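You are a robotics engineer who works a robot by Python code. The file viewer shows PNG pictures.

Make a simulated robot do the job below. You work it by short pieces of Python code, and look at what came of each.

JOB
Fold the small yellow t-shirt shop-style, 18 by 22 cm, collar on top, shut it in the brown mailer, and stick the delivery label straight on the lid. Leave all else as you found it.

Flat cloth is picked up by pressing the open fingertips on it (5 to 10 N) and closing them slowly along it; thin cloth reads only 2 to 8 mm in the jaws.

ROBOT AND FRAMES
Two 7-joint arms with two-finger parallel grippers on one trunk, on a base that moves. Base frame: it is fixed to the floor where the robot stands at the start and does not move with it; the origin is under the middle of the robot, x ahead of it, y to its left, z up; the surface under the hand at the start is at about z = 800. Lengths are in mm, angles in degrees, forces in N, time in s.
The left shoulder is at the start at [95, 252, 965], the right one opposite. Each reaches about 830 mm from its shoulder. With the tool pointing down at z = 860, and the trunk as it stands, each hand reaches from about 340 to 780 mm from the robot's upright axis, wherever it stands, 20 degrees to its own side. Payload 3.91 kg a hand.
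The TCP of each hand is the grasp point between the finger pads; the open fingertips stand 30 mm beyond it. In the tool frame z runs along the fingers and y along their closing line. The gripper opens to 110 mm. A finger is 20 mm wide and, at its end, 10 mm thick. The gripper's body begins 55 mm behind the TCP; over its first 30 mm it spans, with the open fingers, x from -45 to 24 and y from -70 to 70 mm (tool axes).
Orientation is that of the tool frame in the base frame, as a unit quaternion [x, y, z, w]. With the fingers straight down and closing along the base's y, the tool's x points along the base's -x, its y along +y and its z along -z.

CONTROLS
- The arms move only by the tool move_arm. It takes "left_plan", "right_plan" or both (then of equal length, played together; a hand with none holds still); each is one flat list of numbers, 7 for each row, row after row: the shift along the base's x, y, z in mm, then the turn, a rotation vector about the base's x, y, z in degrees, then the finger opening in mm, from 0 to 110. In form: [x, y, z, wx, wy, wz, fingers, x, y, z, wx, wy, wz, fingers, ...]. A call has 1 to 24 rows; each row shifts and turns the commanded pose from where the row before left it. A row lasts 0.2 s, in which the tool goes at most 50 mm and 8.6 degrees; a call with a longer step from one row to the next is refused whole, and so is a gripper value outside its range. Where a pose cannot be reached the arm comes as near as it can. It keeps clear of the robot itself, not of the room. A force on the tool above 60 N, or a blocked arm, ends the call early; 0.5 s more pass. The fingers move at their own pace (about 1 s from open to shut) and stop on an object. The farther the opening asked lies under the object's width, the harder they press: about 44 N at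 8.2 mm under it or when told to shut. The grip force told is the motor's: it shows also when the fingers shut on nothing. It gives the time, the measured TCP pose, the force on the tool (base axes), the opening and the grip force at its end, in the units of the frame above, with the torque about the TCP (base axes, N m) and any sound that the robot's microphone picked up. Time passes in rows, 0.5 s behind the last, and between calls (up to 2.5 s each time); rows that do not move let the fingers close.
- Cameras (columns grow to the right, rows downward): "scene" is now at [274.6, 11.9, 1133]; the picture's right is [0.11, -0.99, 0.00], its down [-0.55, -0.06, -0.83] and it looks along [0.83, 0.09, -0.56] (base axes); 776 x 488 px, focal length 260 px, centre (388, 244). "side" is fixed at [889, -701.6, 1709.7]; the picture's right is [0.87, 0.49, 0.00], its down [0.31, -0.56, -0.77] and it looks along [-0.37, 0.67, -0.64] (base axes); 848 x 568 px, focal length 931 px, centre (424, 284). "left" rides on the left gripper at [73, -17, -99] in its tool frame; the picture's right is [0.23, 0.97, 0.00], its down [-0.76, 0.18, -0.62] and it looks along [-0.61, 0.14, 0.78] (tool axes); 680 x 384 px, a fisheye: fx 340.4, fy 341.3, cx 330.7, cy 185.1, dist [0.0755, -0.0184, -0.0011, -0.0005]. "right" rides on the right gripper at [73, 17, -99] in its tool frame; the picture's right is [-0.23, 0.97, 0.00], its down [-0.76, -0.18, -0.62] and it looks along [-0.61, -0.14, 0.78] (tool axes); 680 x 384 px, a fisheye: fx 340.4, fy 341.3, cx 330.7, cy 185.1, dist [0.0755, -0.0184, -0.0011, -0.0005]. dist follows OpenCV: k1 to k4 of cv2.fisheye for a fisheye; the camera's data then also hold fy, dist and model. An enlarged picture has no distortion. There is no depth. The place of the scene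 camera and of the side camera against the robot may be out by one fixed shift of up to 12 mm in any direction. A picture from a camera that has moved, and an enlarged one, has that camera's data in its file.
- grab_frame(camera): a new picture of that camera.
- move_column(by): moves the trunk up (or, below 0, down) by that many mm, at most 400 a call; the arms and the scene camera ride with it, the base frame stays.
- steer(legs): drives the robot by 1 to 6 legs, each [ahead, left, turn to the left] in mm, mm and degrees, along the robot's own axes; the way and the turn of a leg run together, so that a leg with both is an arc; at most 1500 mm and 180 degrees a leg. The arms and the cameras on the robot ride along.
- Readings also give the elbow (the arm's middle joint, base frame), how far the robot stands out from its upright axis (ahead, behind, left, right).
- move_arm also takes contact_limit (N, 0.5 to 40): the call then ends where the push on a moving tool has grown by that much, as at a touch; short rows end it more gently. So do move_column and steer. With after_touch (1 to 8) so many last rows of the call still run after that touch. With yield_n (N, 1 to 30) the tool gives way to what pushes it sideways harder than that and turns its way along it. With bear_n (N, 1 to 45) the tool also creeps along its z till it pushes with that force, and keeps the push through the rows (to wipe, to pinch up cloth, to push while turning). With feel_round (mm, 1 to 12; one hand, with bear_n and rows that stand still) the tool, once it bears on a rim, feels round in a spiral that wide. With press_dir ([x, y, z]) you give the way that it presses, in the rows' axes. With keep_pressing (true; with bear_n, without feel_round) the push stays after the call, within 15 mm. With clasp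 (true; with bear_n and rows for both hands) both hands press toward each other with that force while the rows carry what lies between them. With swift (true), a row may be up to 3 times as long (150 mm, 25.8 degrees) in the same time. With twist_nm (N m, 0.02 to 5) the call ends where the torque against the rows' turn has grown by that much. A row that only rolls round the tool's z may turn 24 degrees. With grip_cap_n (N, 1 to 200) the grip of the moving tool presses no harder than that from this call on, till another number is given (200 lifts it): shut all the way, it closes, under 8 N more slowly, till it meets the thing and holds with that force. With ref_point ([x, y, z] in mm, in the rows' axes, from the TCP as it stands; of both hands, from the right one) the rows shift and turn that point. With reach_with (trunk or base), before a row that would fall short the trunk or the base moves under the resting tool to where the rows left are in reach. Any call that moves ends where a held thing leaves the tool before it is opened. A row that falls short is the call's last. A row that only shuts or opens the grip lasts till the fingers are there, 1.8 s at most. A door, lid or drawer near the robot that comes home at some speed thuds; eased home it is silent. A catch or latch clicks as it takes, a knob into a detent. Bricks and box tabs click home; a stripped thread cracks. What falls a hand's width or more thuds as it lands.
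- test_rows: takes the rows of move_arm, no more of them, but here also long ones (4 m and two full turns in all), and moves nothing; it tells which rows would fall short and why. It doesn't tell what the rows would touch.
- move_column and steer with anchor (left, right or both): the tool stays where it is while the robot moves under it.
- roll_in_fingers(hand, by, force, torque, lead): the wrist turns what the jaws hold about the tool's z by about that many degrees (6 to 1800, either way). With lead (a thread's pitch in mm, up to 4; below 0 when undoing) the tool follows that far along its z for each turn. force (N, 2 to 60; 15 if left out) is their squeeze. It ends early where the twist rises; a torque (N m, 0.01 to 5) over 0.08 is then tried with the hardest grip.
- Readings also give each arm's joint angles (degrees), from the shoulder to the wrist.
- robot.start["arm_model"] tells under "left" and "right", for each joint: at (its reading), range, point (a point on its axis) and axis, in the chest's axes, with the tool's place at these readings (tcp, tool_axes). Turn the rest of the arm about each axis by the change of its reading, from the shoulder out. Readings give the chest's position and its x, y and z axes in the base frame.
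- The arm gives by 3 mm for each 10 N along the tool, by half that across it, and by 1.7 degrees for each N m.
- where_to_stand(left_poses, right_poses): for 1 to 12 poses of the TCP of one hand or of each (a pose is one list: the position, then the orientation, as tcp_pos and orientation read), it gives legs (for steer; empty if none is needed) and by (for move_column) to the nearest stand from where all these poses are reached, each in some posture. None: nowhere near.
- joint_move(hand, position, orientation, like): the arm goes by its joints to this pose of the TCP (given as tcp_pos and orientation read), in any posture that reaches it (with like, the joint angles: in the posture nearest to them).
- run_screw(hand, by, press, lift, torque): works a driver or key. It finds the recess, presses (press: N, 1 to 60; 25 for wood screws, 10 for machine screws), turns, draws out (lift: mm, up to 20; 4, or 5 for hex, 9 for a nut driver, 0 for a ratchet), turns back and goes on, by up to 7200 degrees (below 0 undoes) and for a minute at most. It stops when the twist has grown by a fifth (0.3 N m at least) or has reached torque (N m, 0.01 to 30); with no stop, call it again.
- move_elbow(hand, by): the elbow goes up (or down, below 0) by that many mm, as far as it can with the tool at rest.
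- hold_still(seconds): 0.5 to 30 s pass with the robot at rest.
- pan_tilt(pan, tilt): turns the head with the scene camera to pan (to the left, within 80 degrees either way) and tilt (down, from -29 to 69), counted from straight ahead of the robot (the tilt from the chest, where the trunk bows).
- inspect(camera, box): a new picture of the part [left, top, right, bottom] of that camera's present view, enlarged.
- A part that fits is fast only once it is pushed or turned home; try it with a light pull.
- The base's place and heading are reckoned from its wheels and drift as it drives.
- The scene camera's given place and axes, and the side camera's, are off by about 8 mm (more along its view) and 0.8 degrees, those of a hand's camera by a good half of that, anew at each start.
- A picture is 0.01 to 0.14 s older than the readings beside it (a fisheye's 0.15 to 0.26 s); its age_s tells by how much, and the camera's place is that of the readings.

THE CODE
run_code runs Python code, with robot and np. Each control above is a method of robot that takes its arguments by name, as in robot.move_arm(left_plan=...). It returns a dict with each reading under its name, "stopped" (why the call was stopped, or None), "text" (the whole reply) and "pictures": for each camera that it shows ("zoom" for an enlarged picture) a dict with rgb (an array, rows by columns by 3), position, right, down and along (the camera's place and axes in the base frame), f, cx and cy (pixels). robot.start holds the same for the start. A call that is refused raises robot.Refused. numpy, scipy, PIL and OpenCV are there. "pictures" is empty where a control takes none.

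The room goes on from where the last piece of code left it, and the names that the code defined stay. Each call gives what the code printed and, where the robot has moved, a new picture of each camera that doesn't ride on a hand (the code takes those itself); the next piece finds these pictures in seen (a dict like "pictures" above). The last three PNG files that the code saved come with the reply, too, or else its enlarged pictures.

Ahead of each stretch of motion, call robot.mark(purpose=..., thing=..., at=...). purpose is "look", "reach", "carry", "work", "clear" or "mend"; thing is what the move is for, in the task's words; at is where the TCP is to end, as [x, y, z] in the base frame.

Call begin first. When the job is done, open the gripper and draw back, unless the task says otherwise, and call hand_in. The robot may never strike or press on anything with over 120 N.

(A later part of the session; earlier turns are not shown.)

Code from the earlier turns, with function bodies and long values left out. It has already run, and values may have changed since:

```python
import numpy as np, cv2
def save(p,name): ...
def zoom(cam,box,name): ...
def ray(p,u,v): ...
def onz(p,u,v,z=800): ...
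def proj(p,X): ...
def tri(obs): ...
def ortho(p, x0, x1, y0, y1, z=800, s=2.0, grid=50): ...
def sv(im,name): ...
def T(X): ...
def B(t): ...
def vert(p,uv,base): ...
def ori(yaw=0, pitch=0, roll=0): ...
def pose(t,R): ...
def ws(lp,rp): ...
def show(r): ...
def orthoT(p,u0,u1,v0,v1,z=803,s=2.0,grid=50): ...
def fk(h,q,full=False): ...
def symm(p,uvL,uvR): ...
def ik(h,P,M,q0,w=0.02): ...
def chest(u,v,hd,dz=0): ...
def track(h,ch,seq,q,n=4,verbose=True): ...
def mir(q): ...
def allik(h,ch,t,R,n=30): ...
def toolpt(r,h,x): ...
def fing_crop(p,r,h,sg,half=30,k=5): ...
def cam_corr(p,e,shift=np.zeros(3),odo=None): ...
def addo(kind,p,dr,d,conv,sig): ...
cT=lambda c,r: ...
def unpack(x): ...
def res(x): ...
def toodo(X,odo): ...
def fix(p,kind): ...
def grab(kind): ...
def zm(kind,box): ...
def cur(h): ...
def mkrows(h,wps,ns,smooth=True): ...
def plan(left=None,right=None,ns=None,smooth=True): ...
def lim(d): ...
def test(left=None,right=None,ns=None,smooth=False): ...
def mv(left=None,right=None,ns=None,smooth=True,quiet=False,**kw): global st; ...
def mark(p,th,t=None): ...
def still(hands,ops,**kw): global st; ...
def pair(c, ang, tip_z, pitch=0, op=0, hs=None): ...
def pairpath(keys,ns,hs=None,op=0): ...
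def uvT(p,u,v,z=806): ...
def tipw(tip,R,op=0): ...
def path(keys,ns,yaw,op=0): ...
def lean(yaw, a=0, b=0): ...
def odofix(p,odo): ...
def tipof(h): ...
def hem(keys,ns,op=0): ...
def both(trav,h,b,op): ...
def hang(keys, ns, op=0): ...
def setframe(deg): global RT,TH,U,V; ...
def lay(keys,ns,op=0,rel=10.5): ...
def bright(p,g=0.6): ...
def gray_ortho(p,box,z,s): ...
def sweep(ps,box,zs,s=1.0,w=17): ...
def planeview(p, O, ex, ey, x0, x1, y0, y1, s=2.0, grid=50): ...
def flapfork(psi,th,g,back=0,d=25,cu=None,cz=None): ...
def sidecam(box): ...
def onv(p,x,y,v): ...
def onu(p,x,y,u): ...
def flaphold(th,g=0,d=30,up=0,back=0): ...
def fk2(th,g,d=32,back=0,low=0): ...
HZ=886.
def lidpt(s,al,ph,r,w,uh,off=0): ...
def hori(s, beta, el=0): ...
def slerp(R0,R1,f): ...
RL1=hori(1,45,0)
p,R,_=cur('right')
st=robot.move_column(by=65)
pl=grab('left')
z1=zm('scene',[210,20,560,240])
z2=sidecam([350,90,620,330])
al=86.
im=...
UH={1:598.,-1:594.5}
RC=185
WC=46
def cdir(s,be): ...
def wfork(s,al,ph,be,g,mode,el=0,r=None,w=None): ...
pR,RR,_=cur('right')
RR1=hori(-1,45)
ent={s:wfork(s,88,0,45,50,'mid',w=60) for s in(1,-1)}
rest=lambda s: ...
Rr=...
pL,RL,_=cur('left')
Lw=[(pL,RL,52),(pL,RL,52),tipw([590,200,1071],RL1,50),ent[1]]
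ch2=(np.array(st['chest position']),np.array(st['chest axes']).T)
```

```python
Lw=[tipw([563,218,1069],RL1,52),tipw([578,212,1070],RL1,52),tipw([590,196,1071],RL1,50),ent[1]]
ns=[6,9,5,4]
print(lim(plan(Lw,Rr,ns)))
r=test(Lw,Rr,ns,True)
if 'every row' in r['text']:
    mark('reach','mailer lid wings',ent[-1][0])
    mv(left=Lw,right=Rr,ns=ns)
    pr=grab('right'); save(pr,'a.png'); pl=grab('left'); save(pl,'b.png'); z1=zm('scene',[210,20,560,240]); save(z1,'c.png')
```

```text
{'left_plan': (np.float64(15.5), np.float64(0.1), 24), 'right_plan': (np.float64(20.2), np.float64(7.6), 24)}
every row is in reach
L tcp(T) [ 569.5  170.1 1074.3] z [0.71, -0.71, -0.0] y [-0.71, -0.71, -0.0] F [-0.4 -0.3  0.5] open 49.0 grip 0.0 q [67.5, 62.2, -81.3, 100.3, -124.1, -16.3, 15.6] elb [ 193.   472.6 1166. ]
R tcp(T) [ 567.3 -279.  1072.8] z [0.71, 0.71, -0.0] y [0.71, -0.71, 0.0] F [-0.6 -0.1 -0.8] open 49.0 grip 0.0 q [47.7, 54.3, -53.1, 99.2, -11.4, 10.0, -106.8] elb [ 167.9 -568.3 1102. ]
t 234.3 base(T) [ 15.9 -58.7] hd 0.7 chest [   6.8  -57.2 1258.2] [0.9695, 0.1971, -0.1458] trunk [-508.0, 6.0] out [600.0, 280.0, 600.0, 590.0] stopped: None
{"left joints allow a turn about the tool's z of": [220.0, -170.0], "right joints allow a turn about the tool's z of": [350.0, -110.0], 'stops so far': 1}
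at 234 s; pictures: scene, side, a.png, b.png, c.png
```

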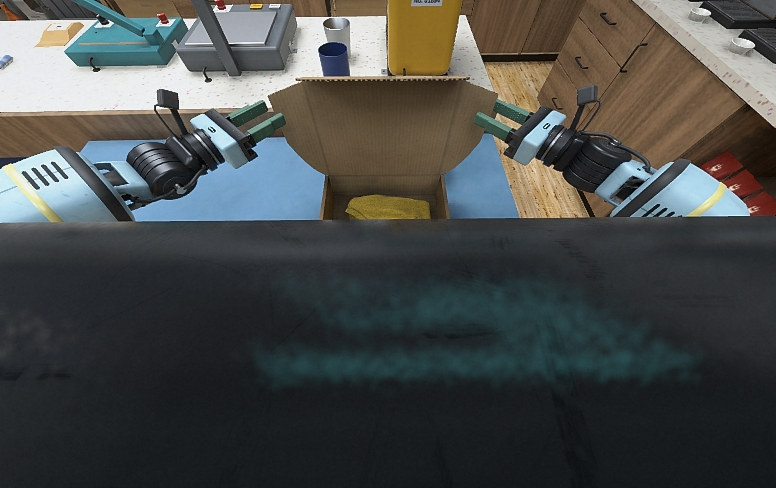

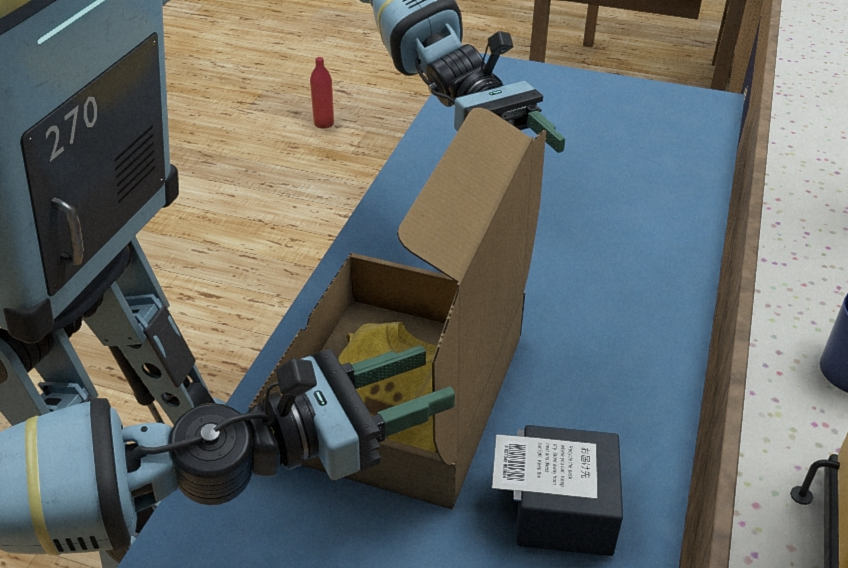

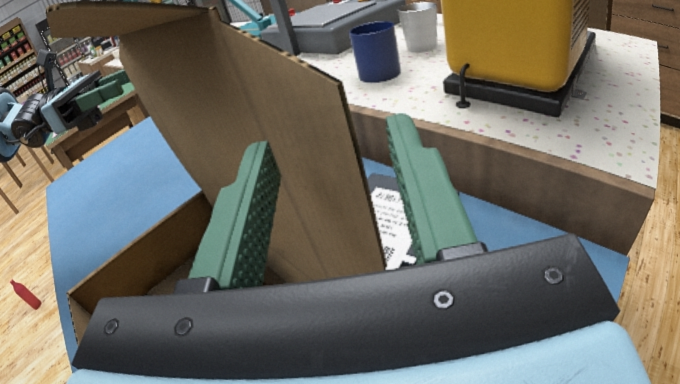

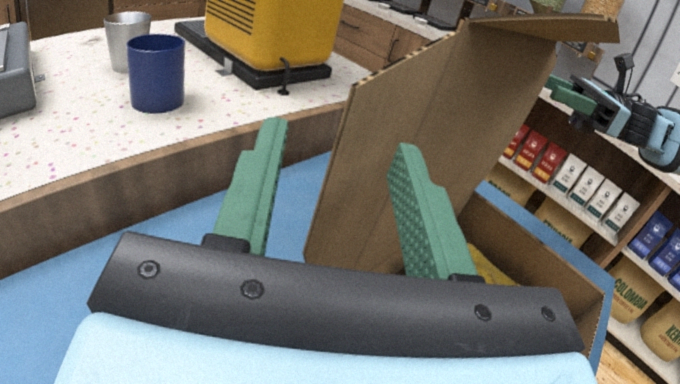

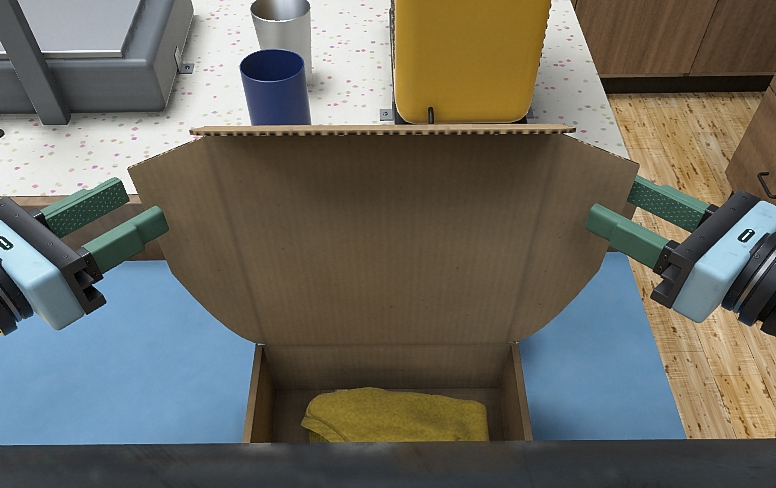

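```python
z3=zm('scene',[240,70,330,150]); z4=zm('scene',[450,70,540,150])
def dots(p,pts):
    im=np.ascontiguousarray(np.asarray(p['rgb']).astype(np.uint8)).copy()
    for X in pts:
        x,y=proj(p,X); cv2.circle(im,(int(round(x)),int(round(y))),3,(255,0,0),-1)
    return im
def tipc(h):
    g=st[h+'_opening']/2
    return [toolpt(st,h,[x,sg*y,30]) for x in(-8,8) for sg in(1,-1) for y in(g,g+8)]
sv(dots(z3,tipc('left')),'a.png'); sv(dots(z4,tipc('right')),'b.png')
z5=sidecam([320,320,500,460]); sv(dots(z5,tipc('right')),'c.png')
for nm,o in [('L corner',[(z1,128,167),(pl,352,85)]),('R corner',[(z1,639,165),(pr,341,81)]),('L top',[(z1,203,136),(pl,467,20)]),('R top',[(z1,566,133),(pr,217,15)]),('L knee',[(z1,171,272),(pl,305,256)])]:
    X,e=tri(o); print(nm,T(X),e)
print(T(onz(pl,352,85,1108)),T(onz(pr,341,81,1108)))
```

```text
L corner [ 588.   156.9 1108.5] [2.8, 2.8]
R corner [ 588.9 -272.  1100.8] [1.0, 1.0]
L top [ 581.4   86.2 1138.1] [4.4, 4.4]
R top [ 586.3 -201.9 1129.9] [1.2, 1.2]
L knee [ 589.   155.6 1002.8] [4.1, 4.1]
[ 593.8  150.7 1108. ] [ 578.2 -284.4 1108. ]
at 234 s; pictures: a.png, b.png, c.png
```

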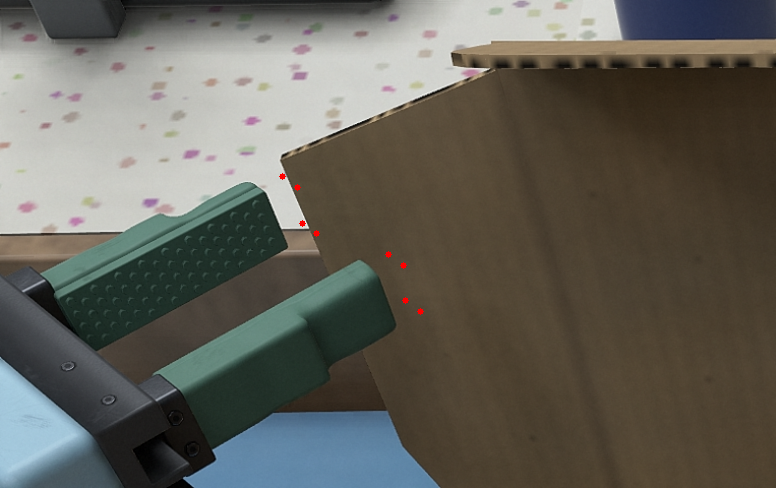

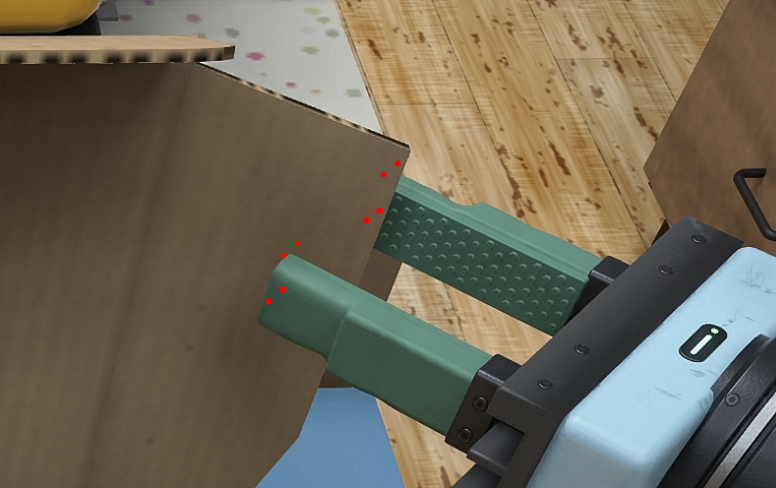

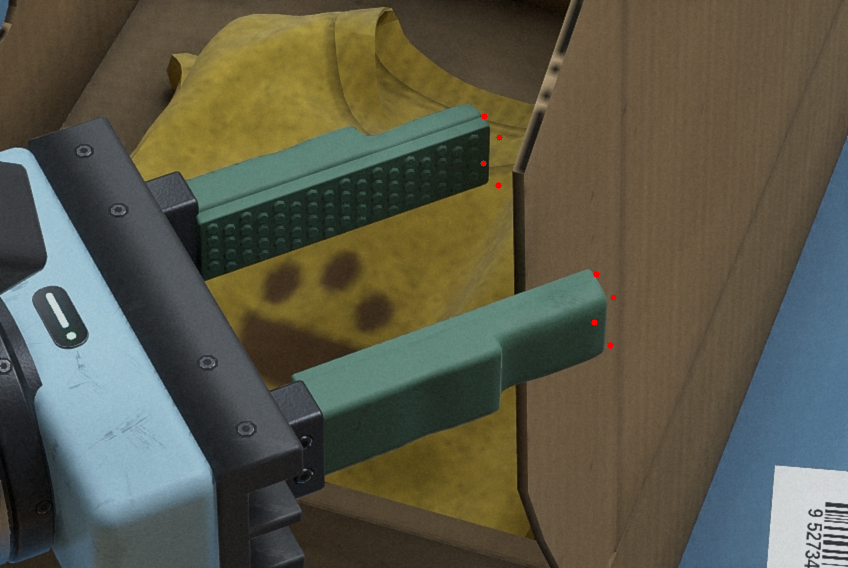

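```python
CV={1:78.5,-1:-200.5}
def lidpt(s,al,ph,r,w,uh,off=0):
    a=np.radians(al); f=np.radians(ph)
    er=np.array([-np.cos(a),0,np.sin(a)]); ni=np.array([-np.sin(a),0,-np.cos(a)]); sv_=np.array([0,s,0.])
    wd=sv_*np.cos(f)+ni*np.sin(f); o=sv_*np.sin(f)-ni*np.cos(f)
    return np.array([uh,CV[s],HZ])+er*r+wd*w+o*off
UH={1:598.,-1:595.5}
def W(s): return [wfork(s,88,0,45,26,'in',w=44),wfork(s,88,26,44,13,'in',w=44),wfork(s,88,47,42,0,'mid',w=44),wfork(s,88,47,42,0,'mid',w=44)]
for s in(1,-1): print([w[0].round(1).tolist() for w in W(s)])
mark('work','mailer lid wings',W(-1)[-1][0])
mv(left=W(1),right=W(-1),ns=[3,3,3,2],grip_cap_n=16)
pr=grab('right'); save(pr,'a.png'); pl=grab('left'); save(pl,'b.png'); z1=zm('scene',[210,20,560,240]); save(z1,'c.png')
```

```text
[[578.0, 152.9, 1070.8], [553.9, 142.9, 1070.2], [537.1, 128.6, 1069.8], [537.1, 128.6, 1069.8]]
[[575.5, -274.9, 1070.8], [551.4, -264.9, 1070.2], [534.6, -250.6, 1069.8], [534.6, -250.6, 1069.8]]
L tcp(T) [ 535.6  125.4 1070.9] z [0.73, -0.68, 0.0] y [-0.68, -0.73, -0.01] F [ 0.1 -6.1  3.2] open 10.2 grip 9.5 q [33.7, 51.3, -40.0, 110.5, -109.7, 4.7, -15.8] elb [ 150.1  440.1 1063.8]
R tcp(T) [ 533.1 -246.2 1070.6] z [0.73, 0.68, -0.0] y [0.68, -0.73, 0.01] F [-1.8  6.9  2. ] open 4.3 grip 10.9 q [41.7, 53.9, -50.4, 109.0, -13.6, 0.2, -108.3] elb [ 151.8 -566.9 1086.1]
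t 237.9 base(T) [ 15.9 -58.7] hd 0.7 chest [   5.9  -56.8 1258.3] [0.9695, 0.1971, -0.1454] trunk [-508.0, 6.0] out [550.0, 280.0, 580.0, 590.0] stopped: None
{'left_mean force': [-0.46, 0.15, 2.44], 'right_mean force': [-0.65, -0.34, 1.2], "left joints allow a turn about the tool's z of": [210.0, -230.0], "right joints allow a turn about the tool's z of": [360.0, -140.0], 'stops so far': 1}
at 238 s; pictures: scene, side, a.png, b.png, c.png
```

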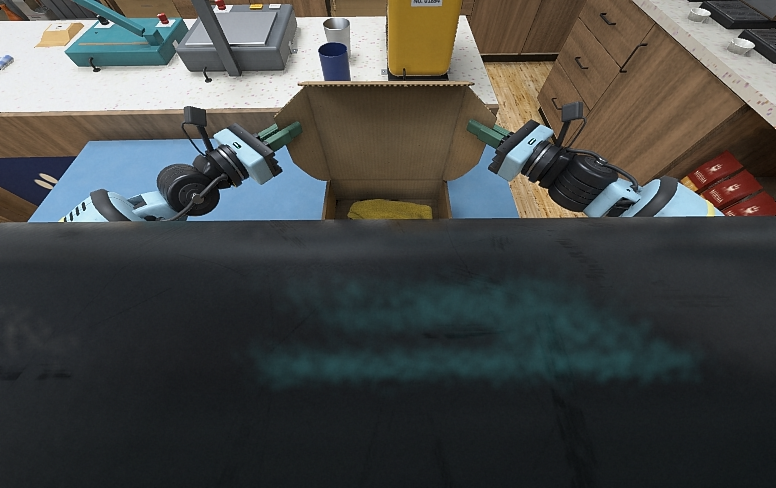

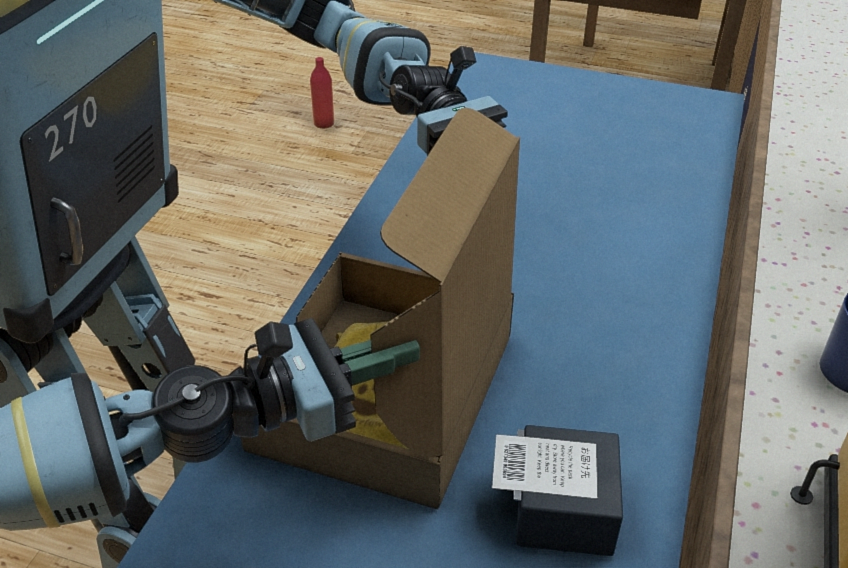

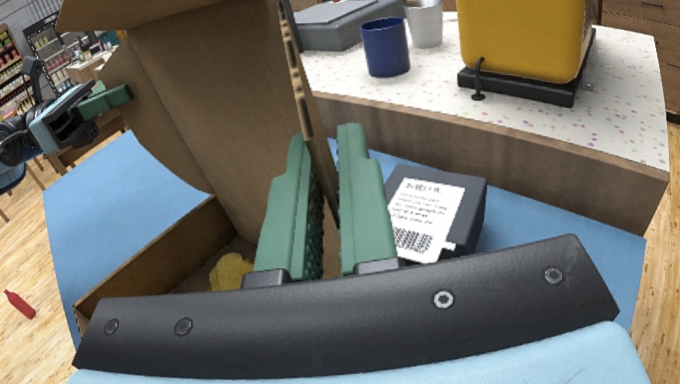

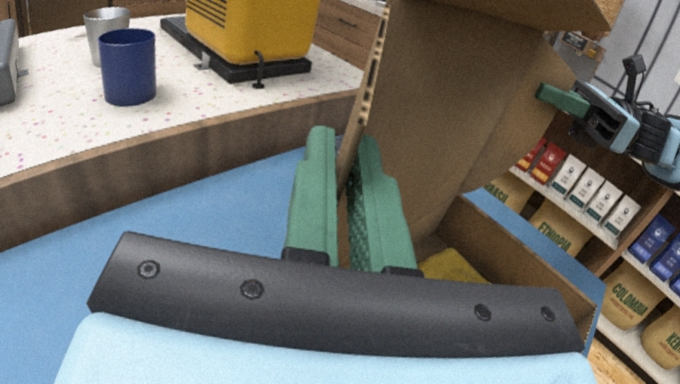

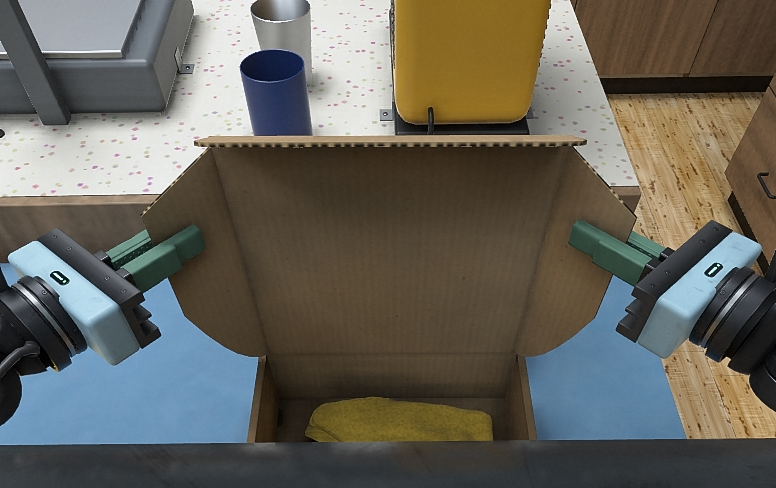

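```python
r0=robot.grab_frame(camera='scene'); show(r0) if 'left_tcp_pos' in r0 else print(r0.keys())
z1=zm('scene',[210,20,560,240]); pf=sidecam([0,0,848,568]); z2=sidecam([300,230,560,520]); save(z2,'a.png')
sv(np.asarray(orthoT(pf,310,660,-280,160,z=885,s=1.6)),'b.png')
pr=grab('right'); pl=grab('left')
sv(np.hstack([pl['rgb'][:,200:500],pr['rgb'][:,200:500]]).astype(np.uint8),'c.png')
print(T(onz(z1,263,355,886)),T(onz(z1,521,354,886)))
```

```text
dict_keys(['stopped', 'text', 'taken', 'pictures'])
[580.7  88.9 886. ] [ 574.6 -210.9  886. ]
at 238 s; pictures: a.png, b.png, c.png
```

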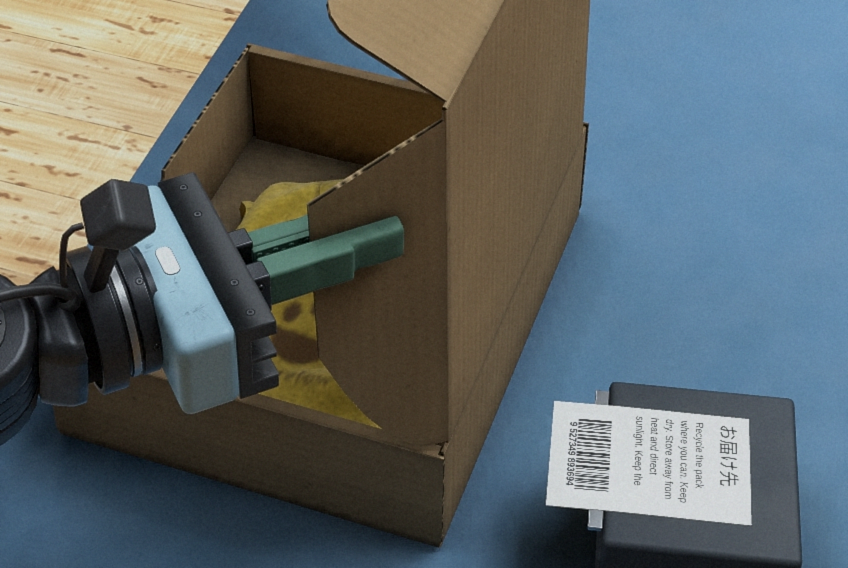

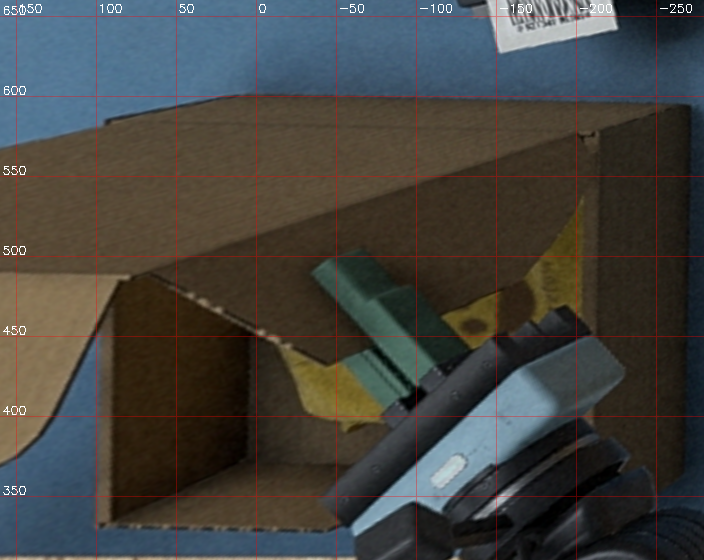

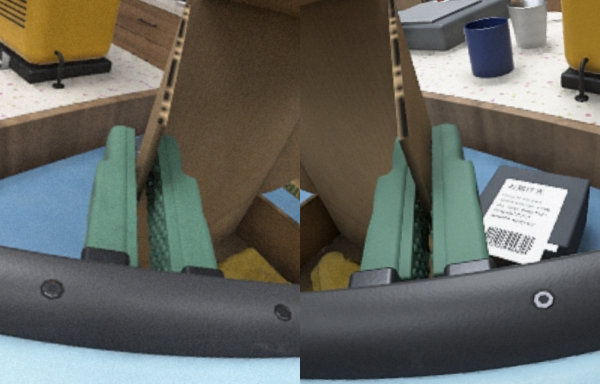

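```python
for nm,o in [('L corner',[(z1,141,215),(pl,360,125)]),('R corner',[(z1,636,216),(pr,305,137),(z2,308,204)]),('R corner2',[(z1,636,216),(z2,308,204)]),('R top',[(z1,570,148),(z2,443,121)]),('R knee',[(z1,595,317),(z2,317,356)]),('R lid top',[(z1,569,146),(z2,445,104)])]:
    X,e=tri(o); print(nm,T(X),e)
print(tipof('left'),tipof('right'))
print(T(onz(z1,209,149,1129)),T(onz(z1,570,148,1129)))
print(T(onz(z1,141,215,1101)),T(onz(z1,636,216,1101)))
print(r0['text'][:1500])
```

```text
L corner [ 528.4  135.8 1106.9] [3.2, 3.2]
R corner [ 519.7 -254.7 1101.3] [1.1, 2.2, 2.1]
R corner2 [ 518.1 -253.2 1102. ] [0.5, 0.5]
R top [ 568.9 -202.4 1127. ] [0.5, 0.5]
R knee [ 520.5 -254.2  994. ] [0.4, 0.4]
R lid top [ 566.8 -198.5 1131.9] [2.9, 2.9]
[ 557.6  105.  1070.9] [ 555.  -225.7 1070.6]
[ 570.8   81.7 1129. ] [ 564.9 -201.4 1129. ]
[ 531.3  138.2 1101. ] [ 520.1 -253.7 1101. ]
taken
at 238 s; pictures: none, as the robot has not moved
```

```python
st=robot.hold_still(seconds=0.5); show(st)
print([k for k in st if 'torque' in k],[T(st[h+'_ft_torque']*np.array(100.))/100 for h in('left','right')] if 'left_ft_torque' in st else '')
WS={1:35.,-1:28.}; CV={1:77.4,-1:-205.0}; UH={1:585.8,-1:581.0}
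def P(s,al,ph,be,g,mode,el=0): return wfork(s,al,ph,be,g,mode,el,w=WS[s])
for s in(1,-1): print(P(s,88,46,43,0,'mid')[0].round(1))
seqs=lambda s:[P(s,88,62,27,0,'mid'),P(s,88,77,12,0,'mid'),P(s,86,92,14,20,'out'),P(s,80,102,18,28,'out'),P(s,65,102,26,34,'out'),P(s,48,102,38,42,'out'),P(s,32,102,50,50,'out')]
r=test(seqs(1),seqs(-1),[2,2,2,2,4,4,4])
```

```text
L tcp(T) [ 535.1  123.5 1071. ] z [0.73, -0.69, 0.0] y [-0.69, -0.73, -0.0] F [-1.3 -8.   4. ] open 7.3 grip 13.1 q [34.7, 51.8, -41.5, 110.4, -108.6, 4.0, -16.1] elb [ 152.5  441.6 1067. ]
R tcp(T) [ 533.2 -245.6 1071. ] z [0.73, 0.69, -0.0] y [0.69, -0.73, 0.01] F [-0.1  9.   1.2] open 2.5 grip 18.8 q [42.3, 54.0, -51.0, 108.9, -13.6, 0.5, -108.3] elb [ 153.9 -567.3 1088.3]
t 238.8 base(T) [ 15.9 -58.6] hd 0.7 chest [   6.1  -56.9 1258.3] [0.9695, 0.1972, -0.1456] trunk [-508.0, 6.0] out [540.0, 280.0, 580.0, 590.0] stopped: None
{'left_mean force': [1.13, -8.0, 4.37], 'right_mean force': [-2.21, 8.72, 1.45], 'stops so far': 1}
[] 
[ 532.2  122.2 1070. ]
[ 532.5 -244.9 1070.2]
left hand would fall short: row 4 (row 4: the arm would meet the robot's body; short by 4.0 mm and 4.0 degrees; another posture of the arm reaches the last pose; with reach_with the robot looks for a place from which the rows are in reach)
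at 239 s; pictures: scene, side
```

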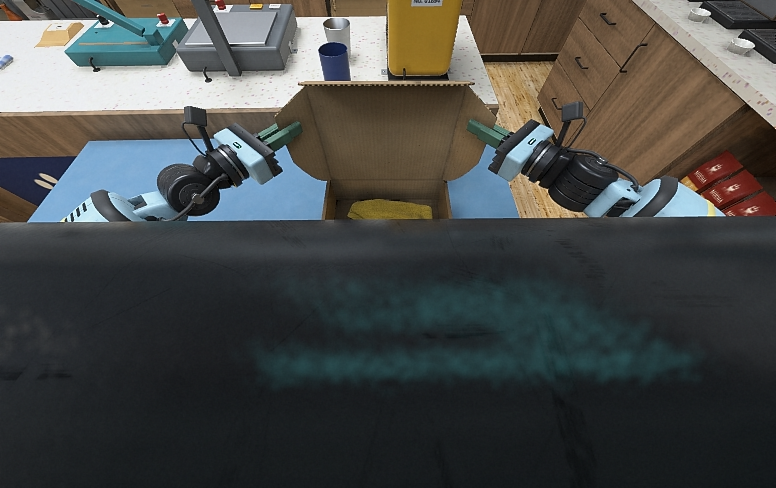

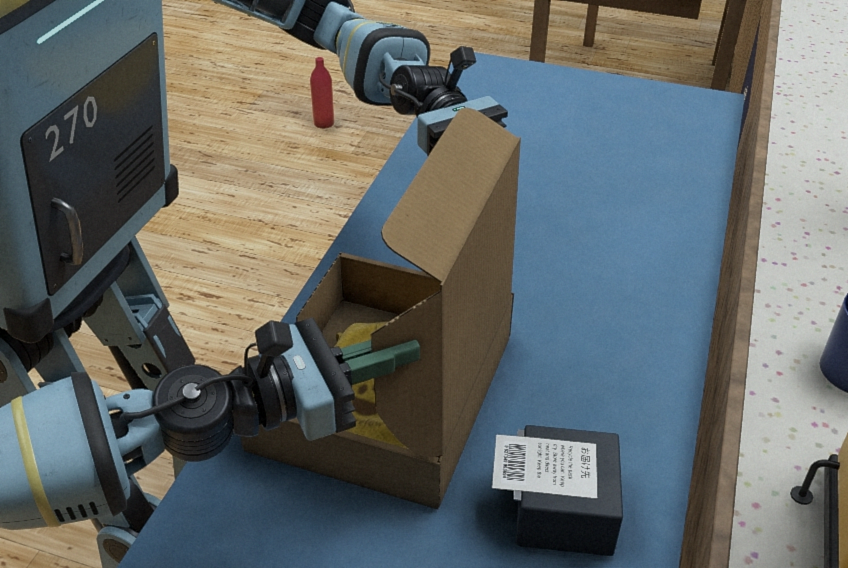

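```python
mark('work','mailer lid wings',cur('left')[0])
st=robot.move_elbow(hand='left',by=80); show(st)
r=test(seqs(1),seqs(-1),[2,2,2,2,4,4,4])
```

```text
L tcp(T) [ 535.2  123.4 1070.9] z [0.72, -0.69, 0.0] y [-0.69, -0.72, -0.0] F [-1.5 -9.6  4.5] open 7.6 grip 14.0 q [38.2, 54.0, -46.5, 110.3, -129.4, 0.9, 6.8] elb [ 158.2  449.5 1080. ]
R tcp(T) [ 533.  -245.5 1071. ] z [0.73, 0.68, -0.0] y [0.68, -0.73, 0.01] F [-0.2  8.8  1.1] open 2.9 grip 17.2 q [42.2, 54.0, -50.9, 109.2, -13.5, -0.2, -108.2] elb [ 153.7 -567.1 1086.8]
t 239.8 base(T) [ 15.9 -58.7] hd 0.7 chest [   6.6  -57.2 1258. ] [0.9692, 0.197, -0.1475] trunk [-508.0, 6.0] out [540.0, 280.0, 590.0, 590.0] stopped: None
{'left hand out of reach, approached as far as the arm can': 'row 1', 'stops so far': 1}
left hand would fall short: row 4 (row 4: the arm would meet the robot's body; short by 5.0 mm and 4.0 degrees; another posture of the arm reaches the last pose; with reach_with the robot looks for a place from which the rows are in reach)
at 240 s; pictures: scene, side
```

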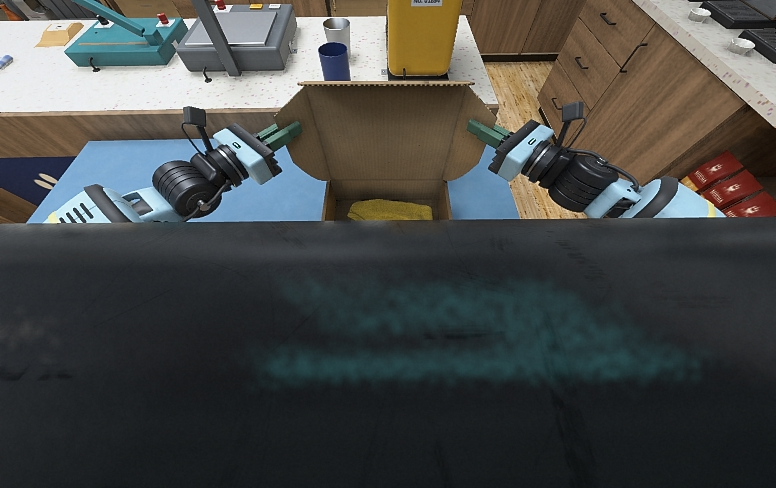

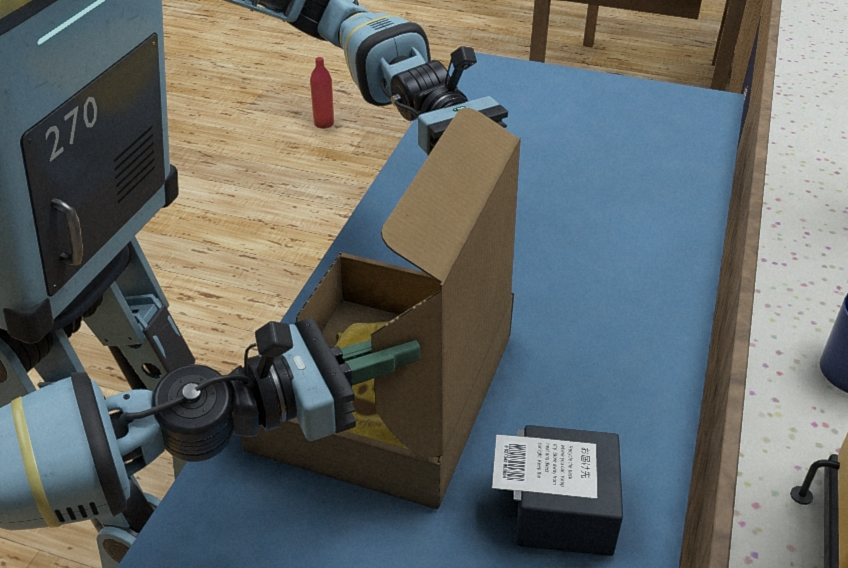

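```python
def sq(s,e,bmin=12):
    return [P(s,88,50,41,0,'mid',e),P(s,88,62,27,0,'mid',e),P(s,88,89-bmin,bmin,0,'mid',e),P(s,86,92,bmin+2,20,'out',e),P(s,80,102,max(18,bmin+2),28,'out',e/2),P(s,65,102,28,34,'out'),P(s,48,102,38,42,'out'),P(s,32,102,50,50,'out')]
import io,contextlib
for e in(-3,-5,-8):
  for bmin in (12,20):
    with contextlib.redirect_stdout(io.StringIO()): r=test(sq(1,e,bmin),sq(-1,0,bmin),[1,3,3,2,2,4,4,4])
    print(e,bmin,r['text'][:260])
```

```text
-3 12 left hand would fall short: row 7 (row 7: the arm would meet the robot's body; short by 4.0 mm and 3.0 degrees; another posture of the arm reaches the last pose; with reach_with the robot looks for a place from which the rows are in reach)
-3 20 every row is in reach
-5 12 left hand would fall short: row 7 (row 7: the arm would meet the robot's body; short by 3.0 mm and 2.0 degrees; another posture of the arm reaches the last pose; with reach_with the robot looks for a place from which the rows are in reach)
-5 20 every row is in reach
-8 12 left hand would fall short: row 7 (row 7: the arm would meet the robot's body; short by 3.0 mm and 2.0 degrees; another posture of the arm reaches the last pose; with reach_with the robot looks for a place from which the rows are in reach)
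-8 20 every row is in reach
at 240 s; pictures: scene, side
```

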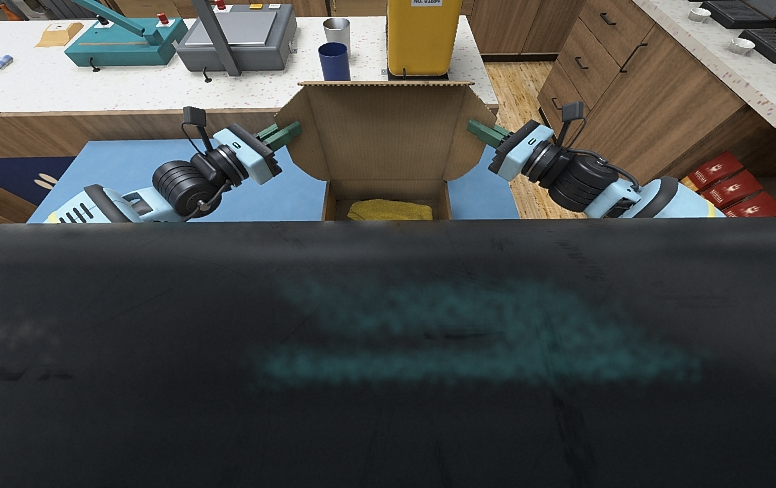

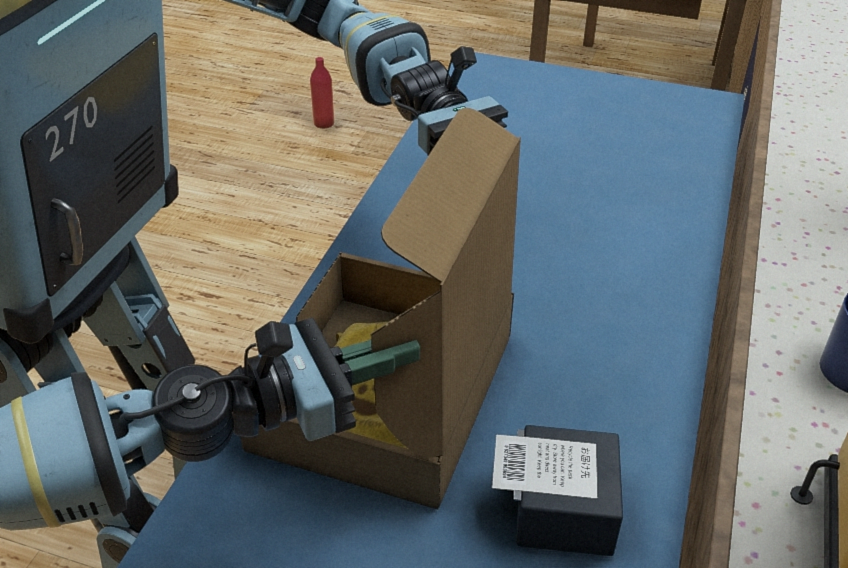

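```python
CM={'left':(np.array([537.1,128.6,1069.8]),hori(1,42)),'right':(np.array([534.6,-250.6,1069.8]),hori(-1,42))}
_cur=cur
def withCM(f,*a,**k):
    global cur
    cur=lambda h:(CM[h][0],CM[h][1],st[h+'_opening'])
    try: return f(*a,**k)
    finally: cur=_cur
def mvc(left=None,right=None,**k):
    r=withCM(mv,left=left,right=right,**k)
    if not r['stopped']:
        if left: CM['left']=(np.array(left[-1][0]),left[-1][1])
        if right: CM['right']=(np.array(right[-1][0]),right[-1][1])
    for h in('left','right'): print(h,'meas-cmd',(_cur(h)[0]-CM[h][0]).round(1),np.degrees(T((_cur(h)[1]*CM[h][1].inv()).as_rotvec()*100)/100).round(1))
    return r
A=lambda s:[P(s,88,53,36,0,'mid'),P(s,88,61,28,0,'mid'),P(s,88,69,20,0,'mid')]
full=lambda s:A(s)+sq(s,0,20)[3:]
r=withCM(test,full(1),full(-1),[2,2,2,2,2,4,4,4])
if 'every row' in r['text']:
    mark('work','mailer lid wings',A(-1)[-1][0])
    mvc(A(1),A(-1),ns=[2,2,2])
    pr=grab('right'); pl=grab('left'); z1=zm('scene',[210,20,560,240]); save(z1,'a.png'); z2=sidecam([280,230,540,520]); save(z2,'b.png')
    sv(np.hstack([pl['rgb'][:,150:600],pr['rgb'][:,80:530]]).astype(np.uint8),'c.png')
```

```text
every row is in reach
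L tcp(T) [ 517.7   99.6 1071.7] z [0.93, -0.36, 0.0] y [-0.36, -0.93, 0.0] F [-1.2 -2.   4.8] open 2.5 grip 16.6 q [11.6, 10.7, -11.2, 122.4, -163.3, 32.8, -2.8] elb [ 79.4 249.8 929. ]
R tcp(T) [ 519.4 -225.4 1070.2] z [0.94, 0.34, 0.0] y [0.34, -0.94, 0.0] F [-0.8  0.5  1.1] open 2.7 grip 16.9 q [31.3, 42.4, -44.4, 120.7, -24.6, -34.7, -112.1] elb [ 140.6 -520.2 1023.9]
t 241.6 base(T) [ 15.9 -58.6] hd 0.7 chest [   6.3  -57.2 1258.2] [0.9694, 0.1971, -0.1462] trunk [-508.0, 6.0] out [530.0, 280.0, 370.0, 540.0] stopped: None
{"left joints allow a turn about the tool's z of": [170.0, -50.0], "right joints allow a turn about the tool's z of": [180.0, -130.0], 'stops so far': 1}
left meas-cmd [-0.8 -0.6  2. ] [-0.1 -0.1 -0.9]
right meas-cmd [-0.8 -0.1  0.2] [-0.2 -0.2  0.1]
at 242 s; pictures: scene, side, a.png, b.png, c.png
```

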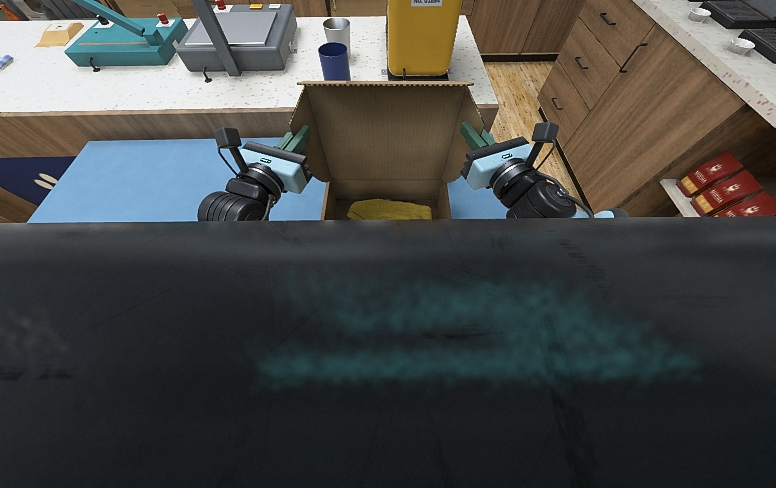

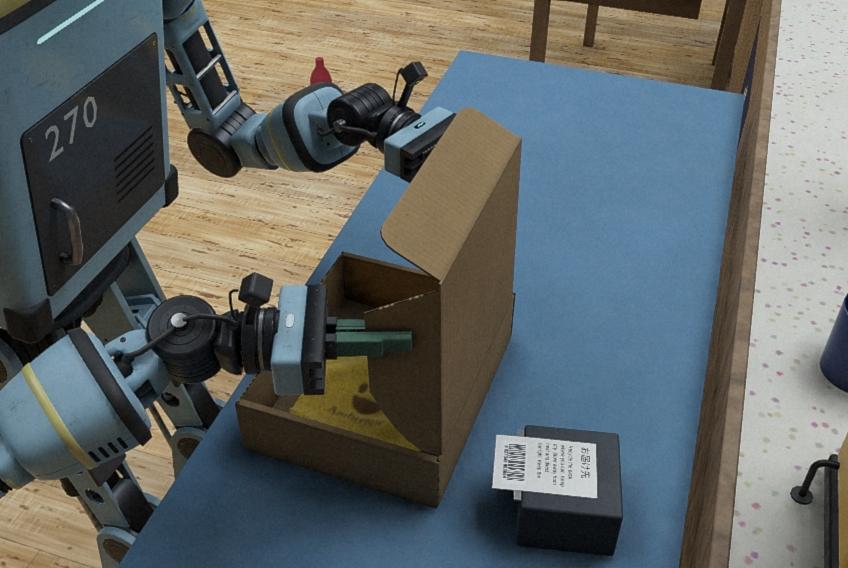

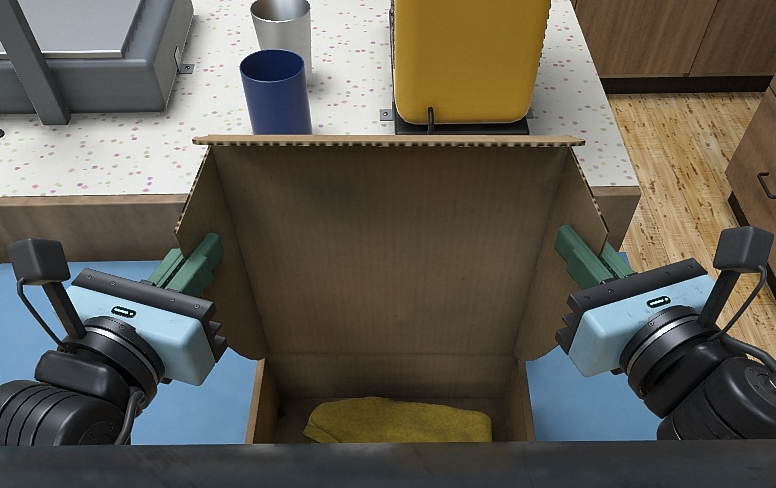

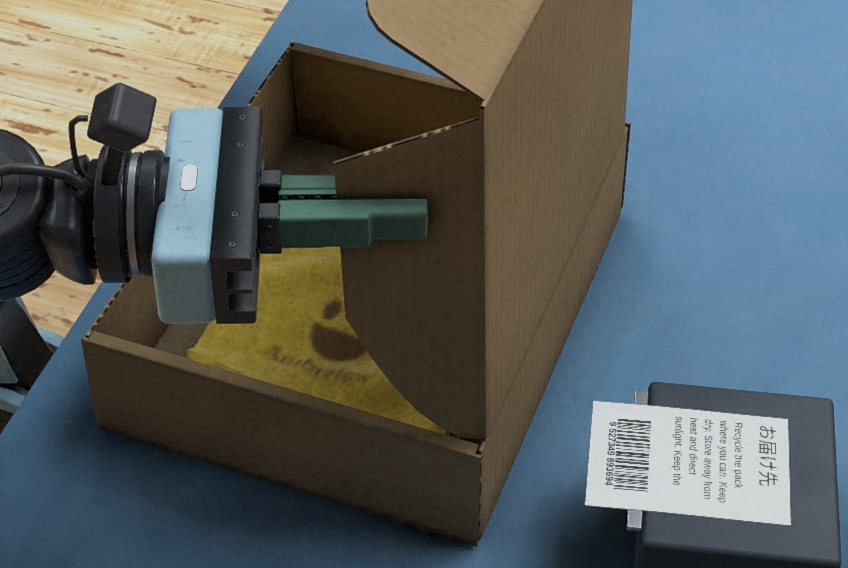

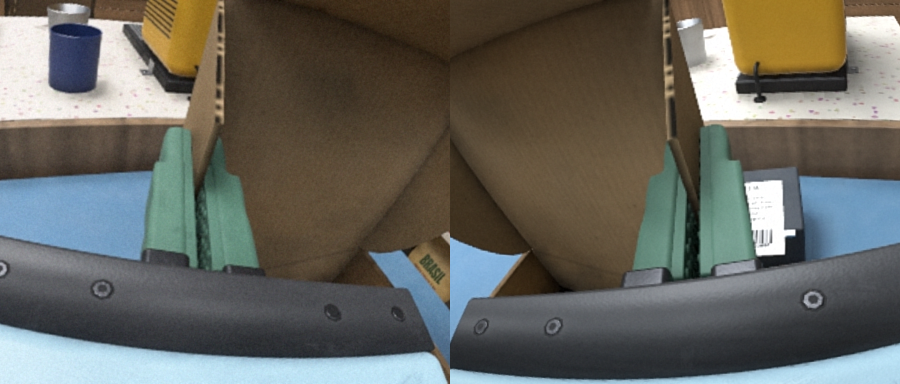

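```python
Bq=lambda s:[P(s,88,74,20,14,'out'),P(s,87,88,21,24,'out'),P(s,84,101,23,34,'out')]
Cq=lambda s:[P(s,75,102,25,38,'out'),P(s,65,102,28,42,'out'),P(s,56,102,33,47,'out'),P(s,48,102,38,51,'out'),P(s,40,102,44,52,'out'),P(s,32,102,50,52,'out')]
r=withCM(test,Bq(1)+Cq(1),Bq(-1)+Cq(-1),[2,2,2,2,2,2,2,2,2])
if 'every row' in r['text']:
    mark('work','mailer lid wings',Bq(-1)[-1][0])
    mvc(Bq(1),Bq(-1),ns=[2,3,3])
    pr=grab('right'); pl=grab('left'); z1=zm('scene',[260,50,510,230]); save(z1,'a.png'); z2=sidecam([280,230,540,520]); save(z2,'b.png')
    sv(np.hstack([pl['rgb'][:,150:600],pr['rgb'][:,80:530]]).astype(np.uint8),'c.png')
```

```text
every row is in reach
L tcp(T) [ 497.9   69.8 1065.9] z [0.92, -0.38, 0.0] y [-0.38, -0.92, -0.0] F [-0.1  4.2  1.2] open 34.8 grip 2.2 q [7.2, -0.2, -8.9, 124.4, -157.6, 35.4, -18.9] elb [ 52.5 188.2 922.1]
R tcp(T) [ 499.9 -198.9 1067.2] z [0.92, 0.38, 0.0] y [0.38, -0.92, 0.0] F [-0.9 -5.2  1. ] open 35.2 grip 1.9 q [30.3, 40.7, -46.5, 123.1, -26.0, -36.0, -113.3] elb [ 138.3 -511.5 1016. ]
t 243.8 base(T) [ 15.9 -58.6] hd 0.7 chest [   6.5  -57.1 1258.3] [0.9695, 0.1971, -0.1459] trunk [-508.0, 6.0] out [520.0, 280.0, 310.0, 530.0] stopped: None
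{"left joints allow a turn about the tool's z of": [160.0, -10.0], "right joints allow a turn about the tool's z of": [180.0, -130.0], 'stops so far': 1}
left meas-cmd [ 0.2  1.5 -0.5] [-0.  -0.1  0.5]
right meas-cmd [ 0.1 -1.7  0.1] [-0.2 -0.1 -0.5]
at 244 s; pictures: scene, side, a.png, b.png, c.png
```

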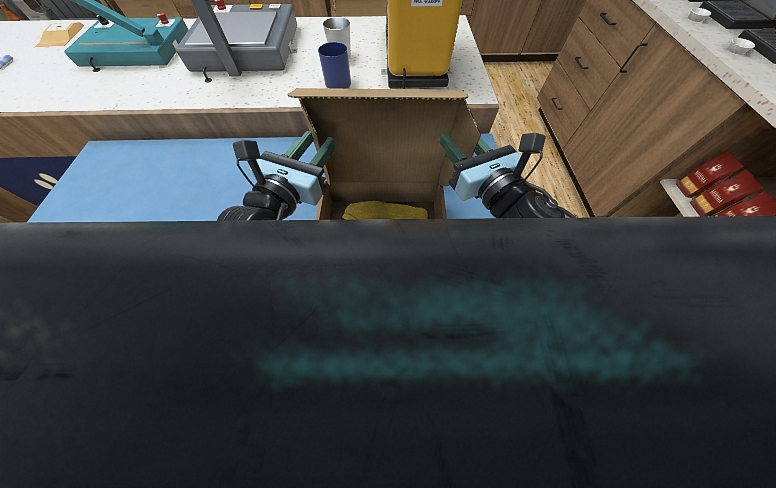

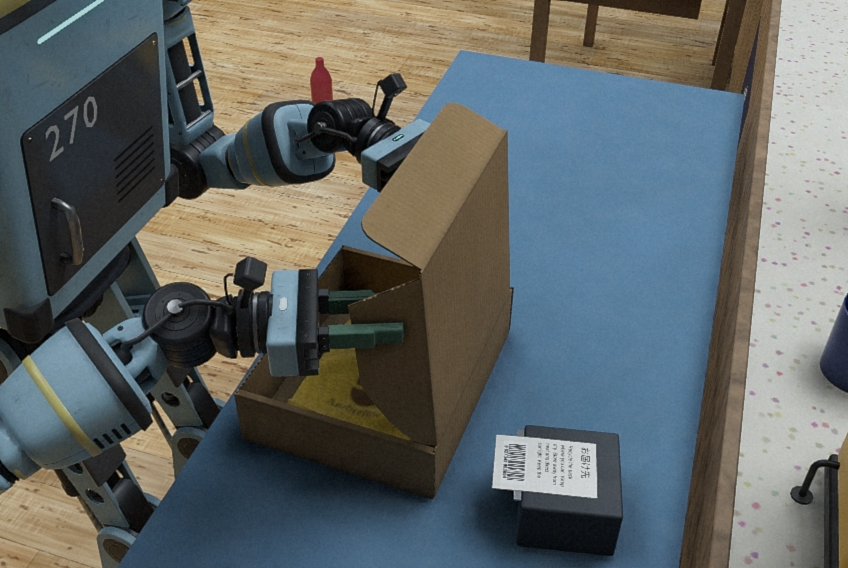

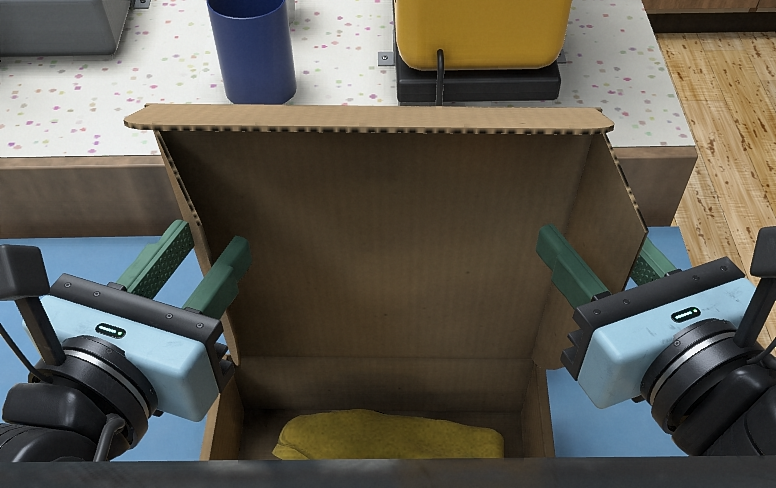

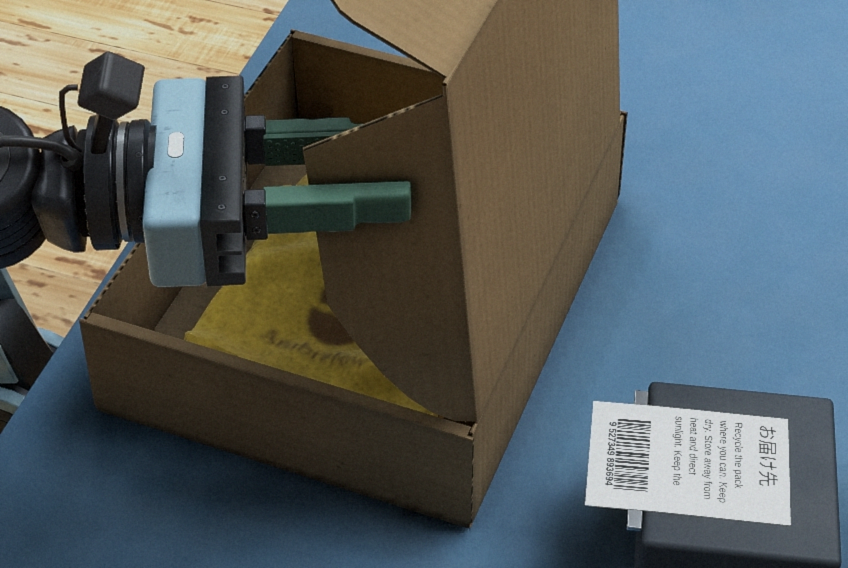

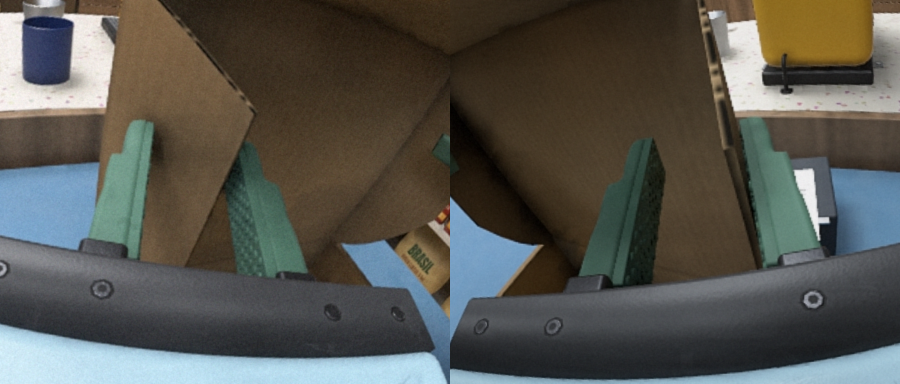

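```python
res={}
for nm,o in [('L corner',[(z1,205,258),(pl,405,115)]),('R corner',[(z1,647,232),(z2,304,146)]),('R corner b',[(z1,647,232),(pr,358,148)]),('R top',[(z1,607,135),(z2,443,94)]),('R knee',[(z1,603,338),(z2,327,293)])]:
    X,e=tri(o); res[nm]=T(X); print(nm,T(X),e)
print('L top',T(onz(z1,158,133,1127)),'R top',T(onz(z1,607,135,1127)))
print('Lc',T(onz(z1,205,258,1094)),'Rc',T(onz(z1,647,232,1094)))
print(tipof('left'),tipof('right'))
pf=sidecam([0,0,848,568]); sv(np.asarray(orthoT(pf,300,650,-280,160,z=885,s=1.6)),'b.png')
z3=zm('scene',[280,80,350,220]); z4=zm('scene',[420,80,490,220]); 
sv(np.hstack([dots(z3,tipc('left')),dots(z4,tipc('right'))]),'a.png'); print(z3['rgb'].shape)
```

```text
L corner [ 482.1   60.8 1097.5] [13.2, 13.2]
R corner [ 479.9 -217.6 1097.1] [0.9, 0.9]
R corner b [ 483.8 -220.1 1093.7] [0.5, 0.5]
R top [ 541.8 -193.  1124.9] [5.4, 5.4]
R knee [ 489.3 -218.3  994.2] [0.7, 0.7]
L top [ 540.2   85.  1127. ] R top [ 531.1 -193.9 1127. ]
Lc [ 466.2   56.  1094. ] Rc [ 482.7 -219.7 1094. ]
[ 525.6   58.3 1065.9] [ 527.6 -187.4 1067.2]
(488, 776, 3)
at 244 s; pictures: b.png, a.png
```

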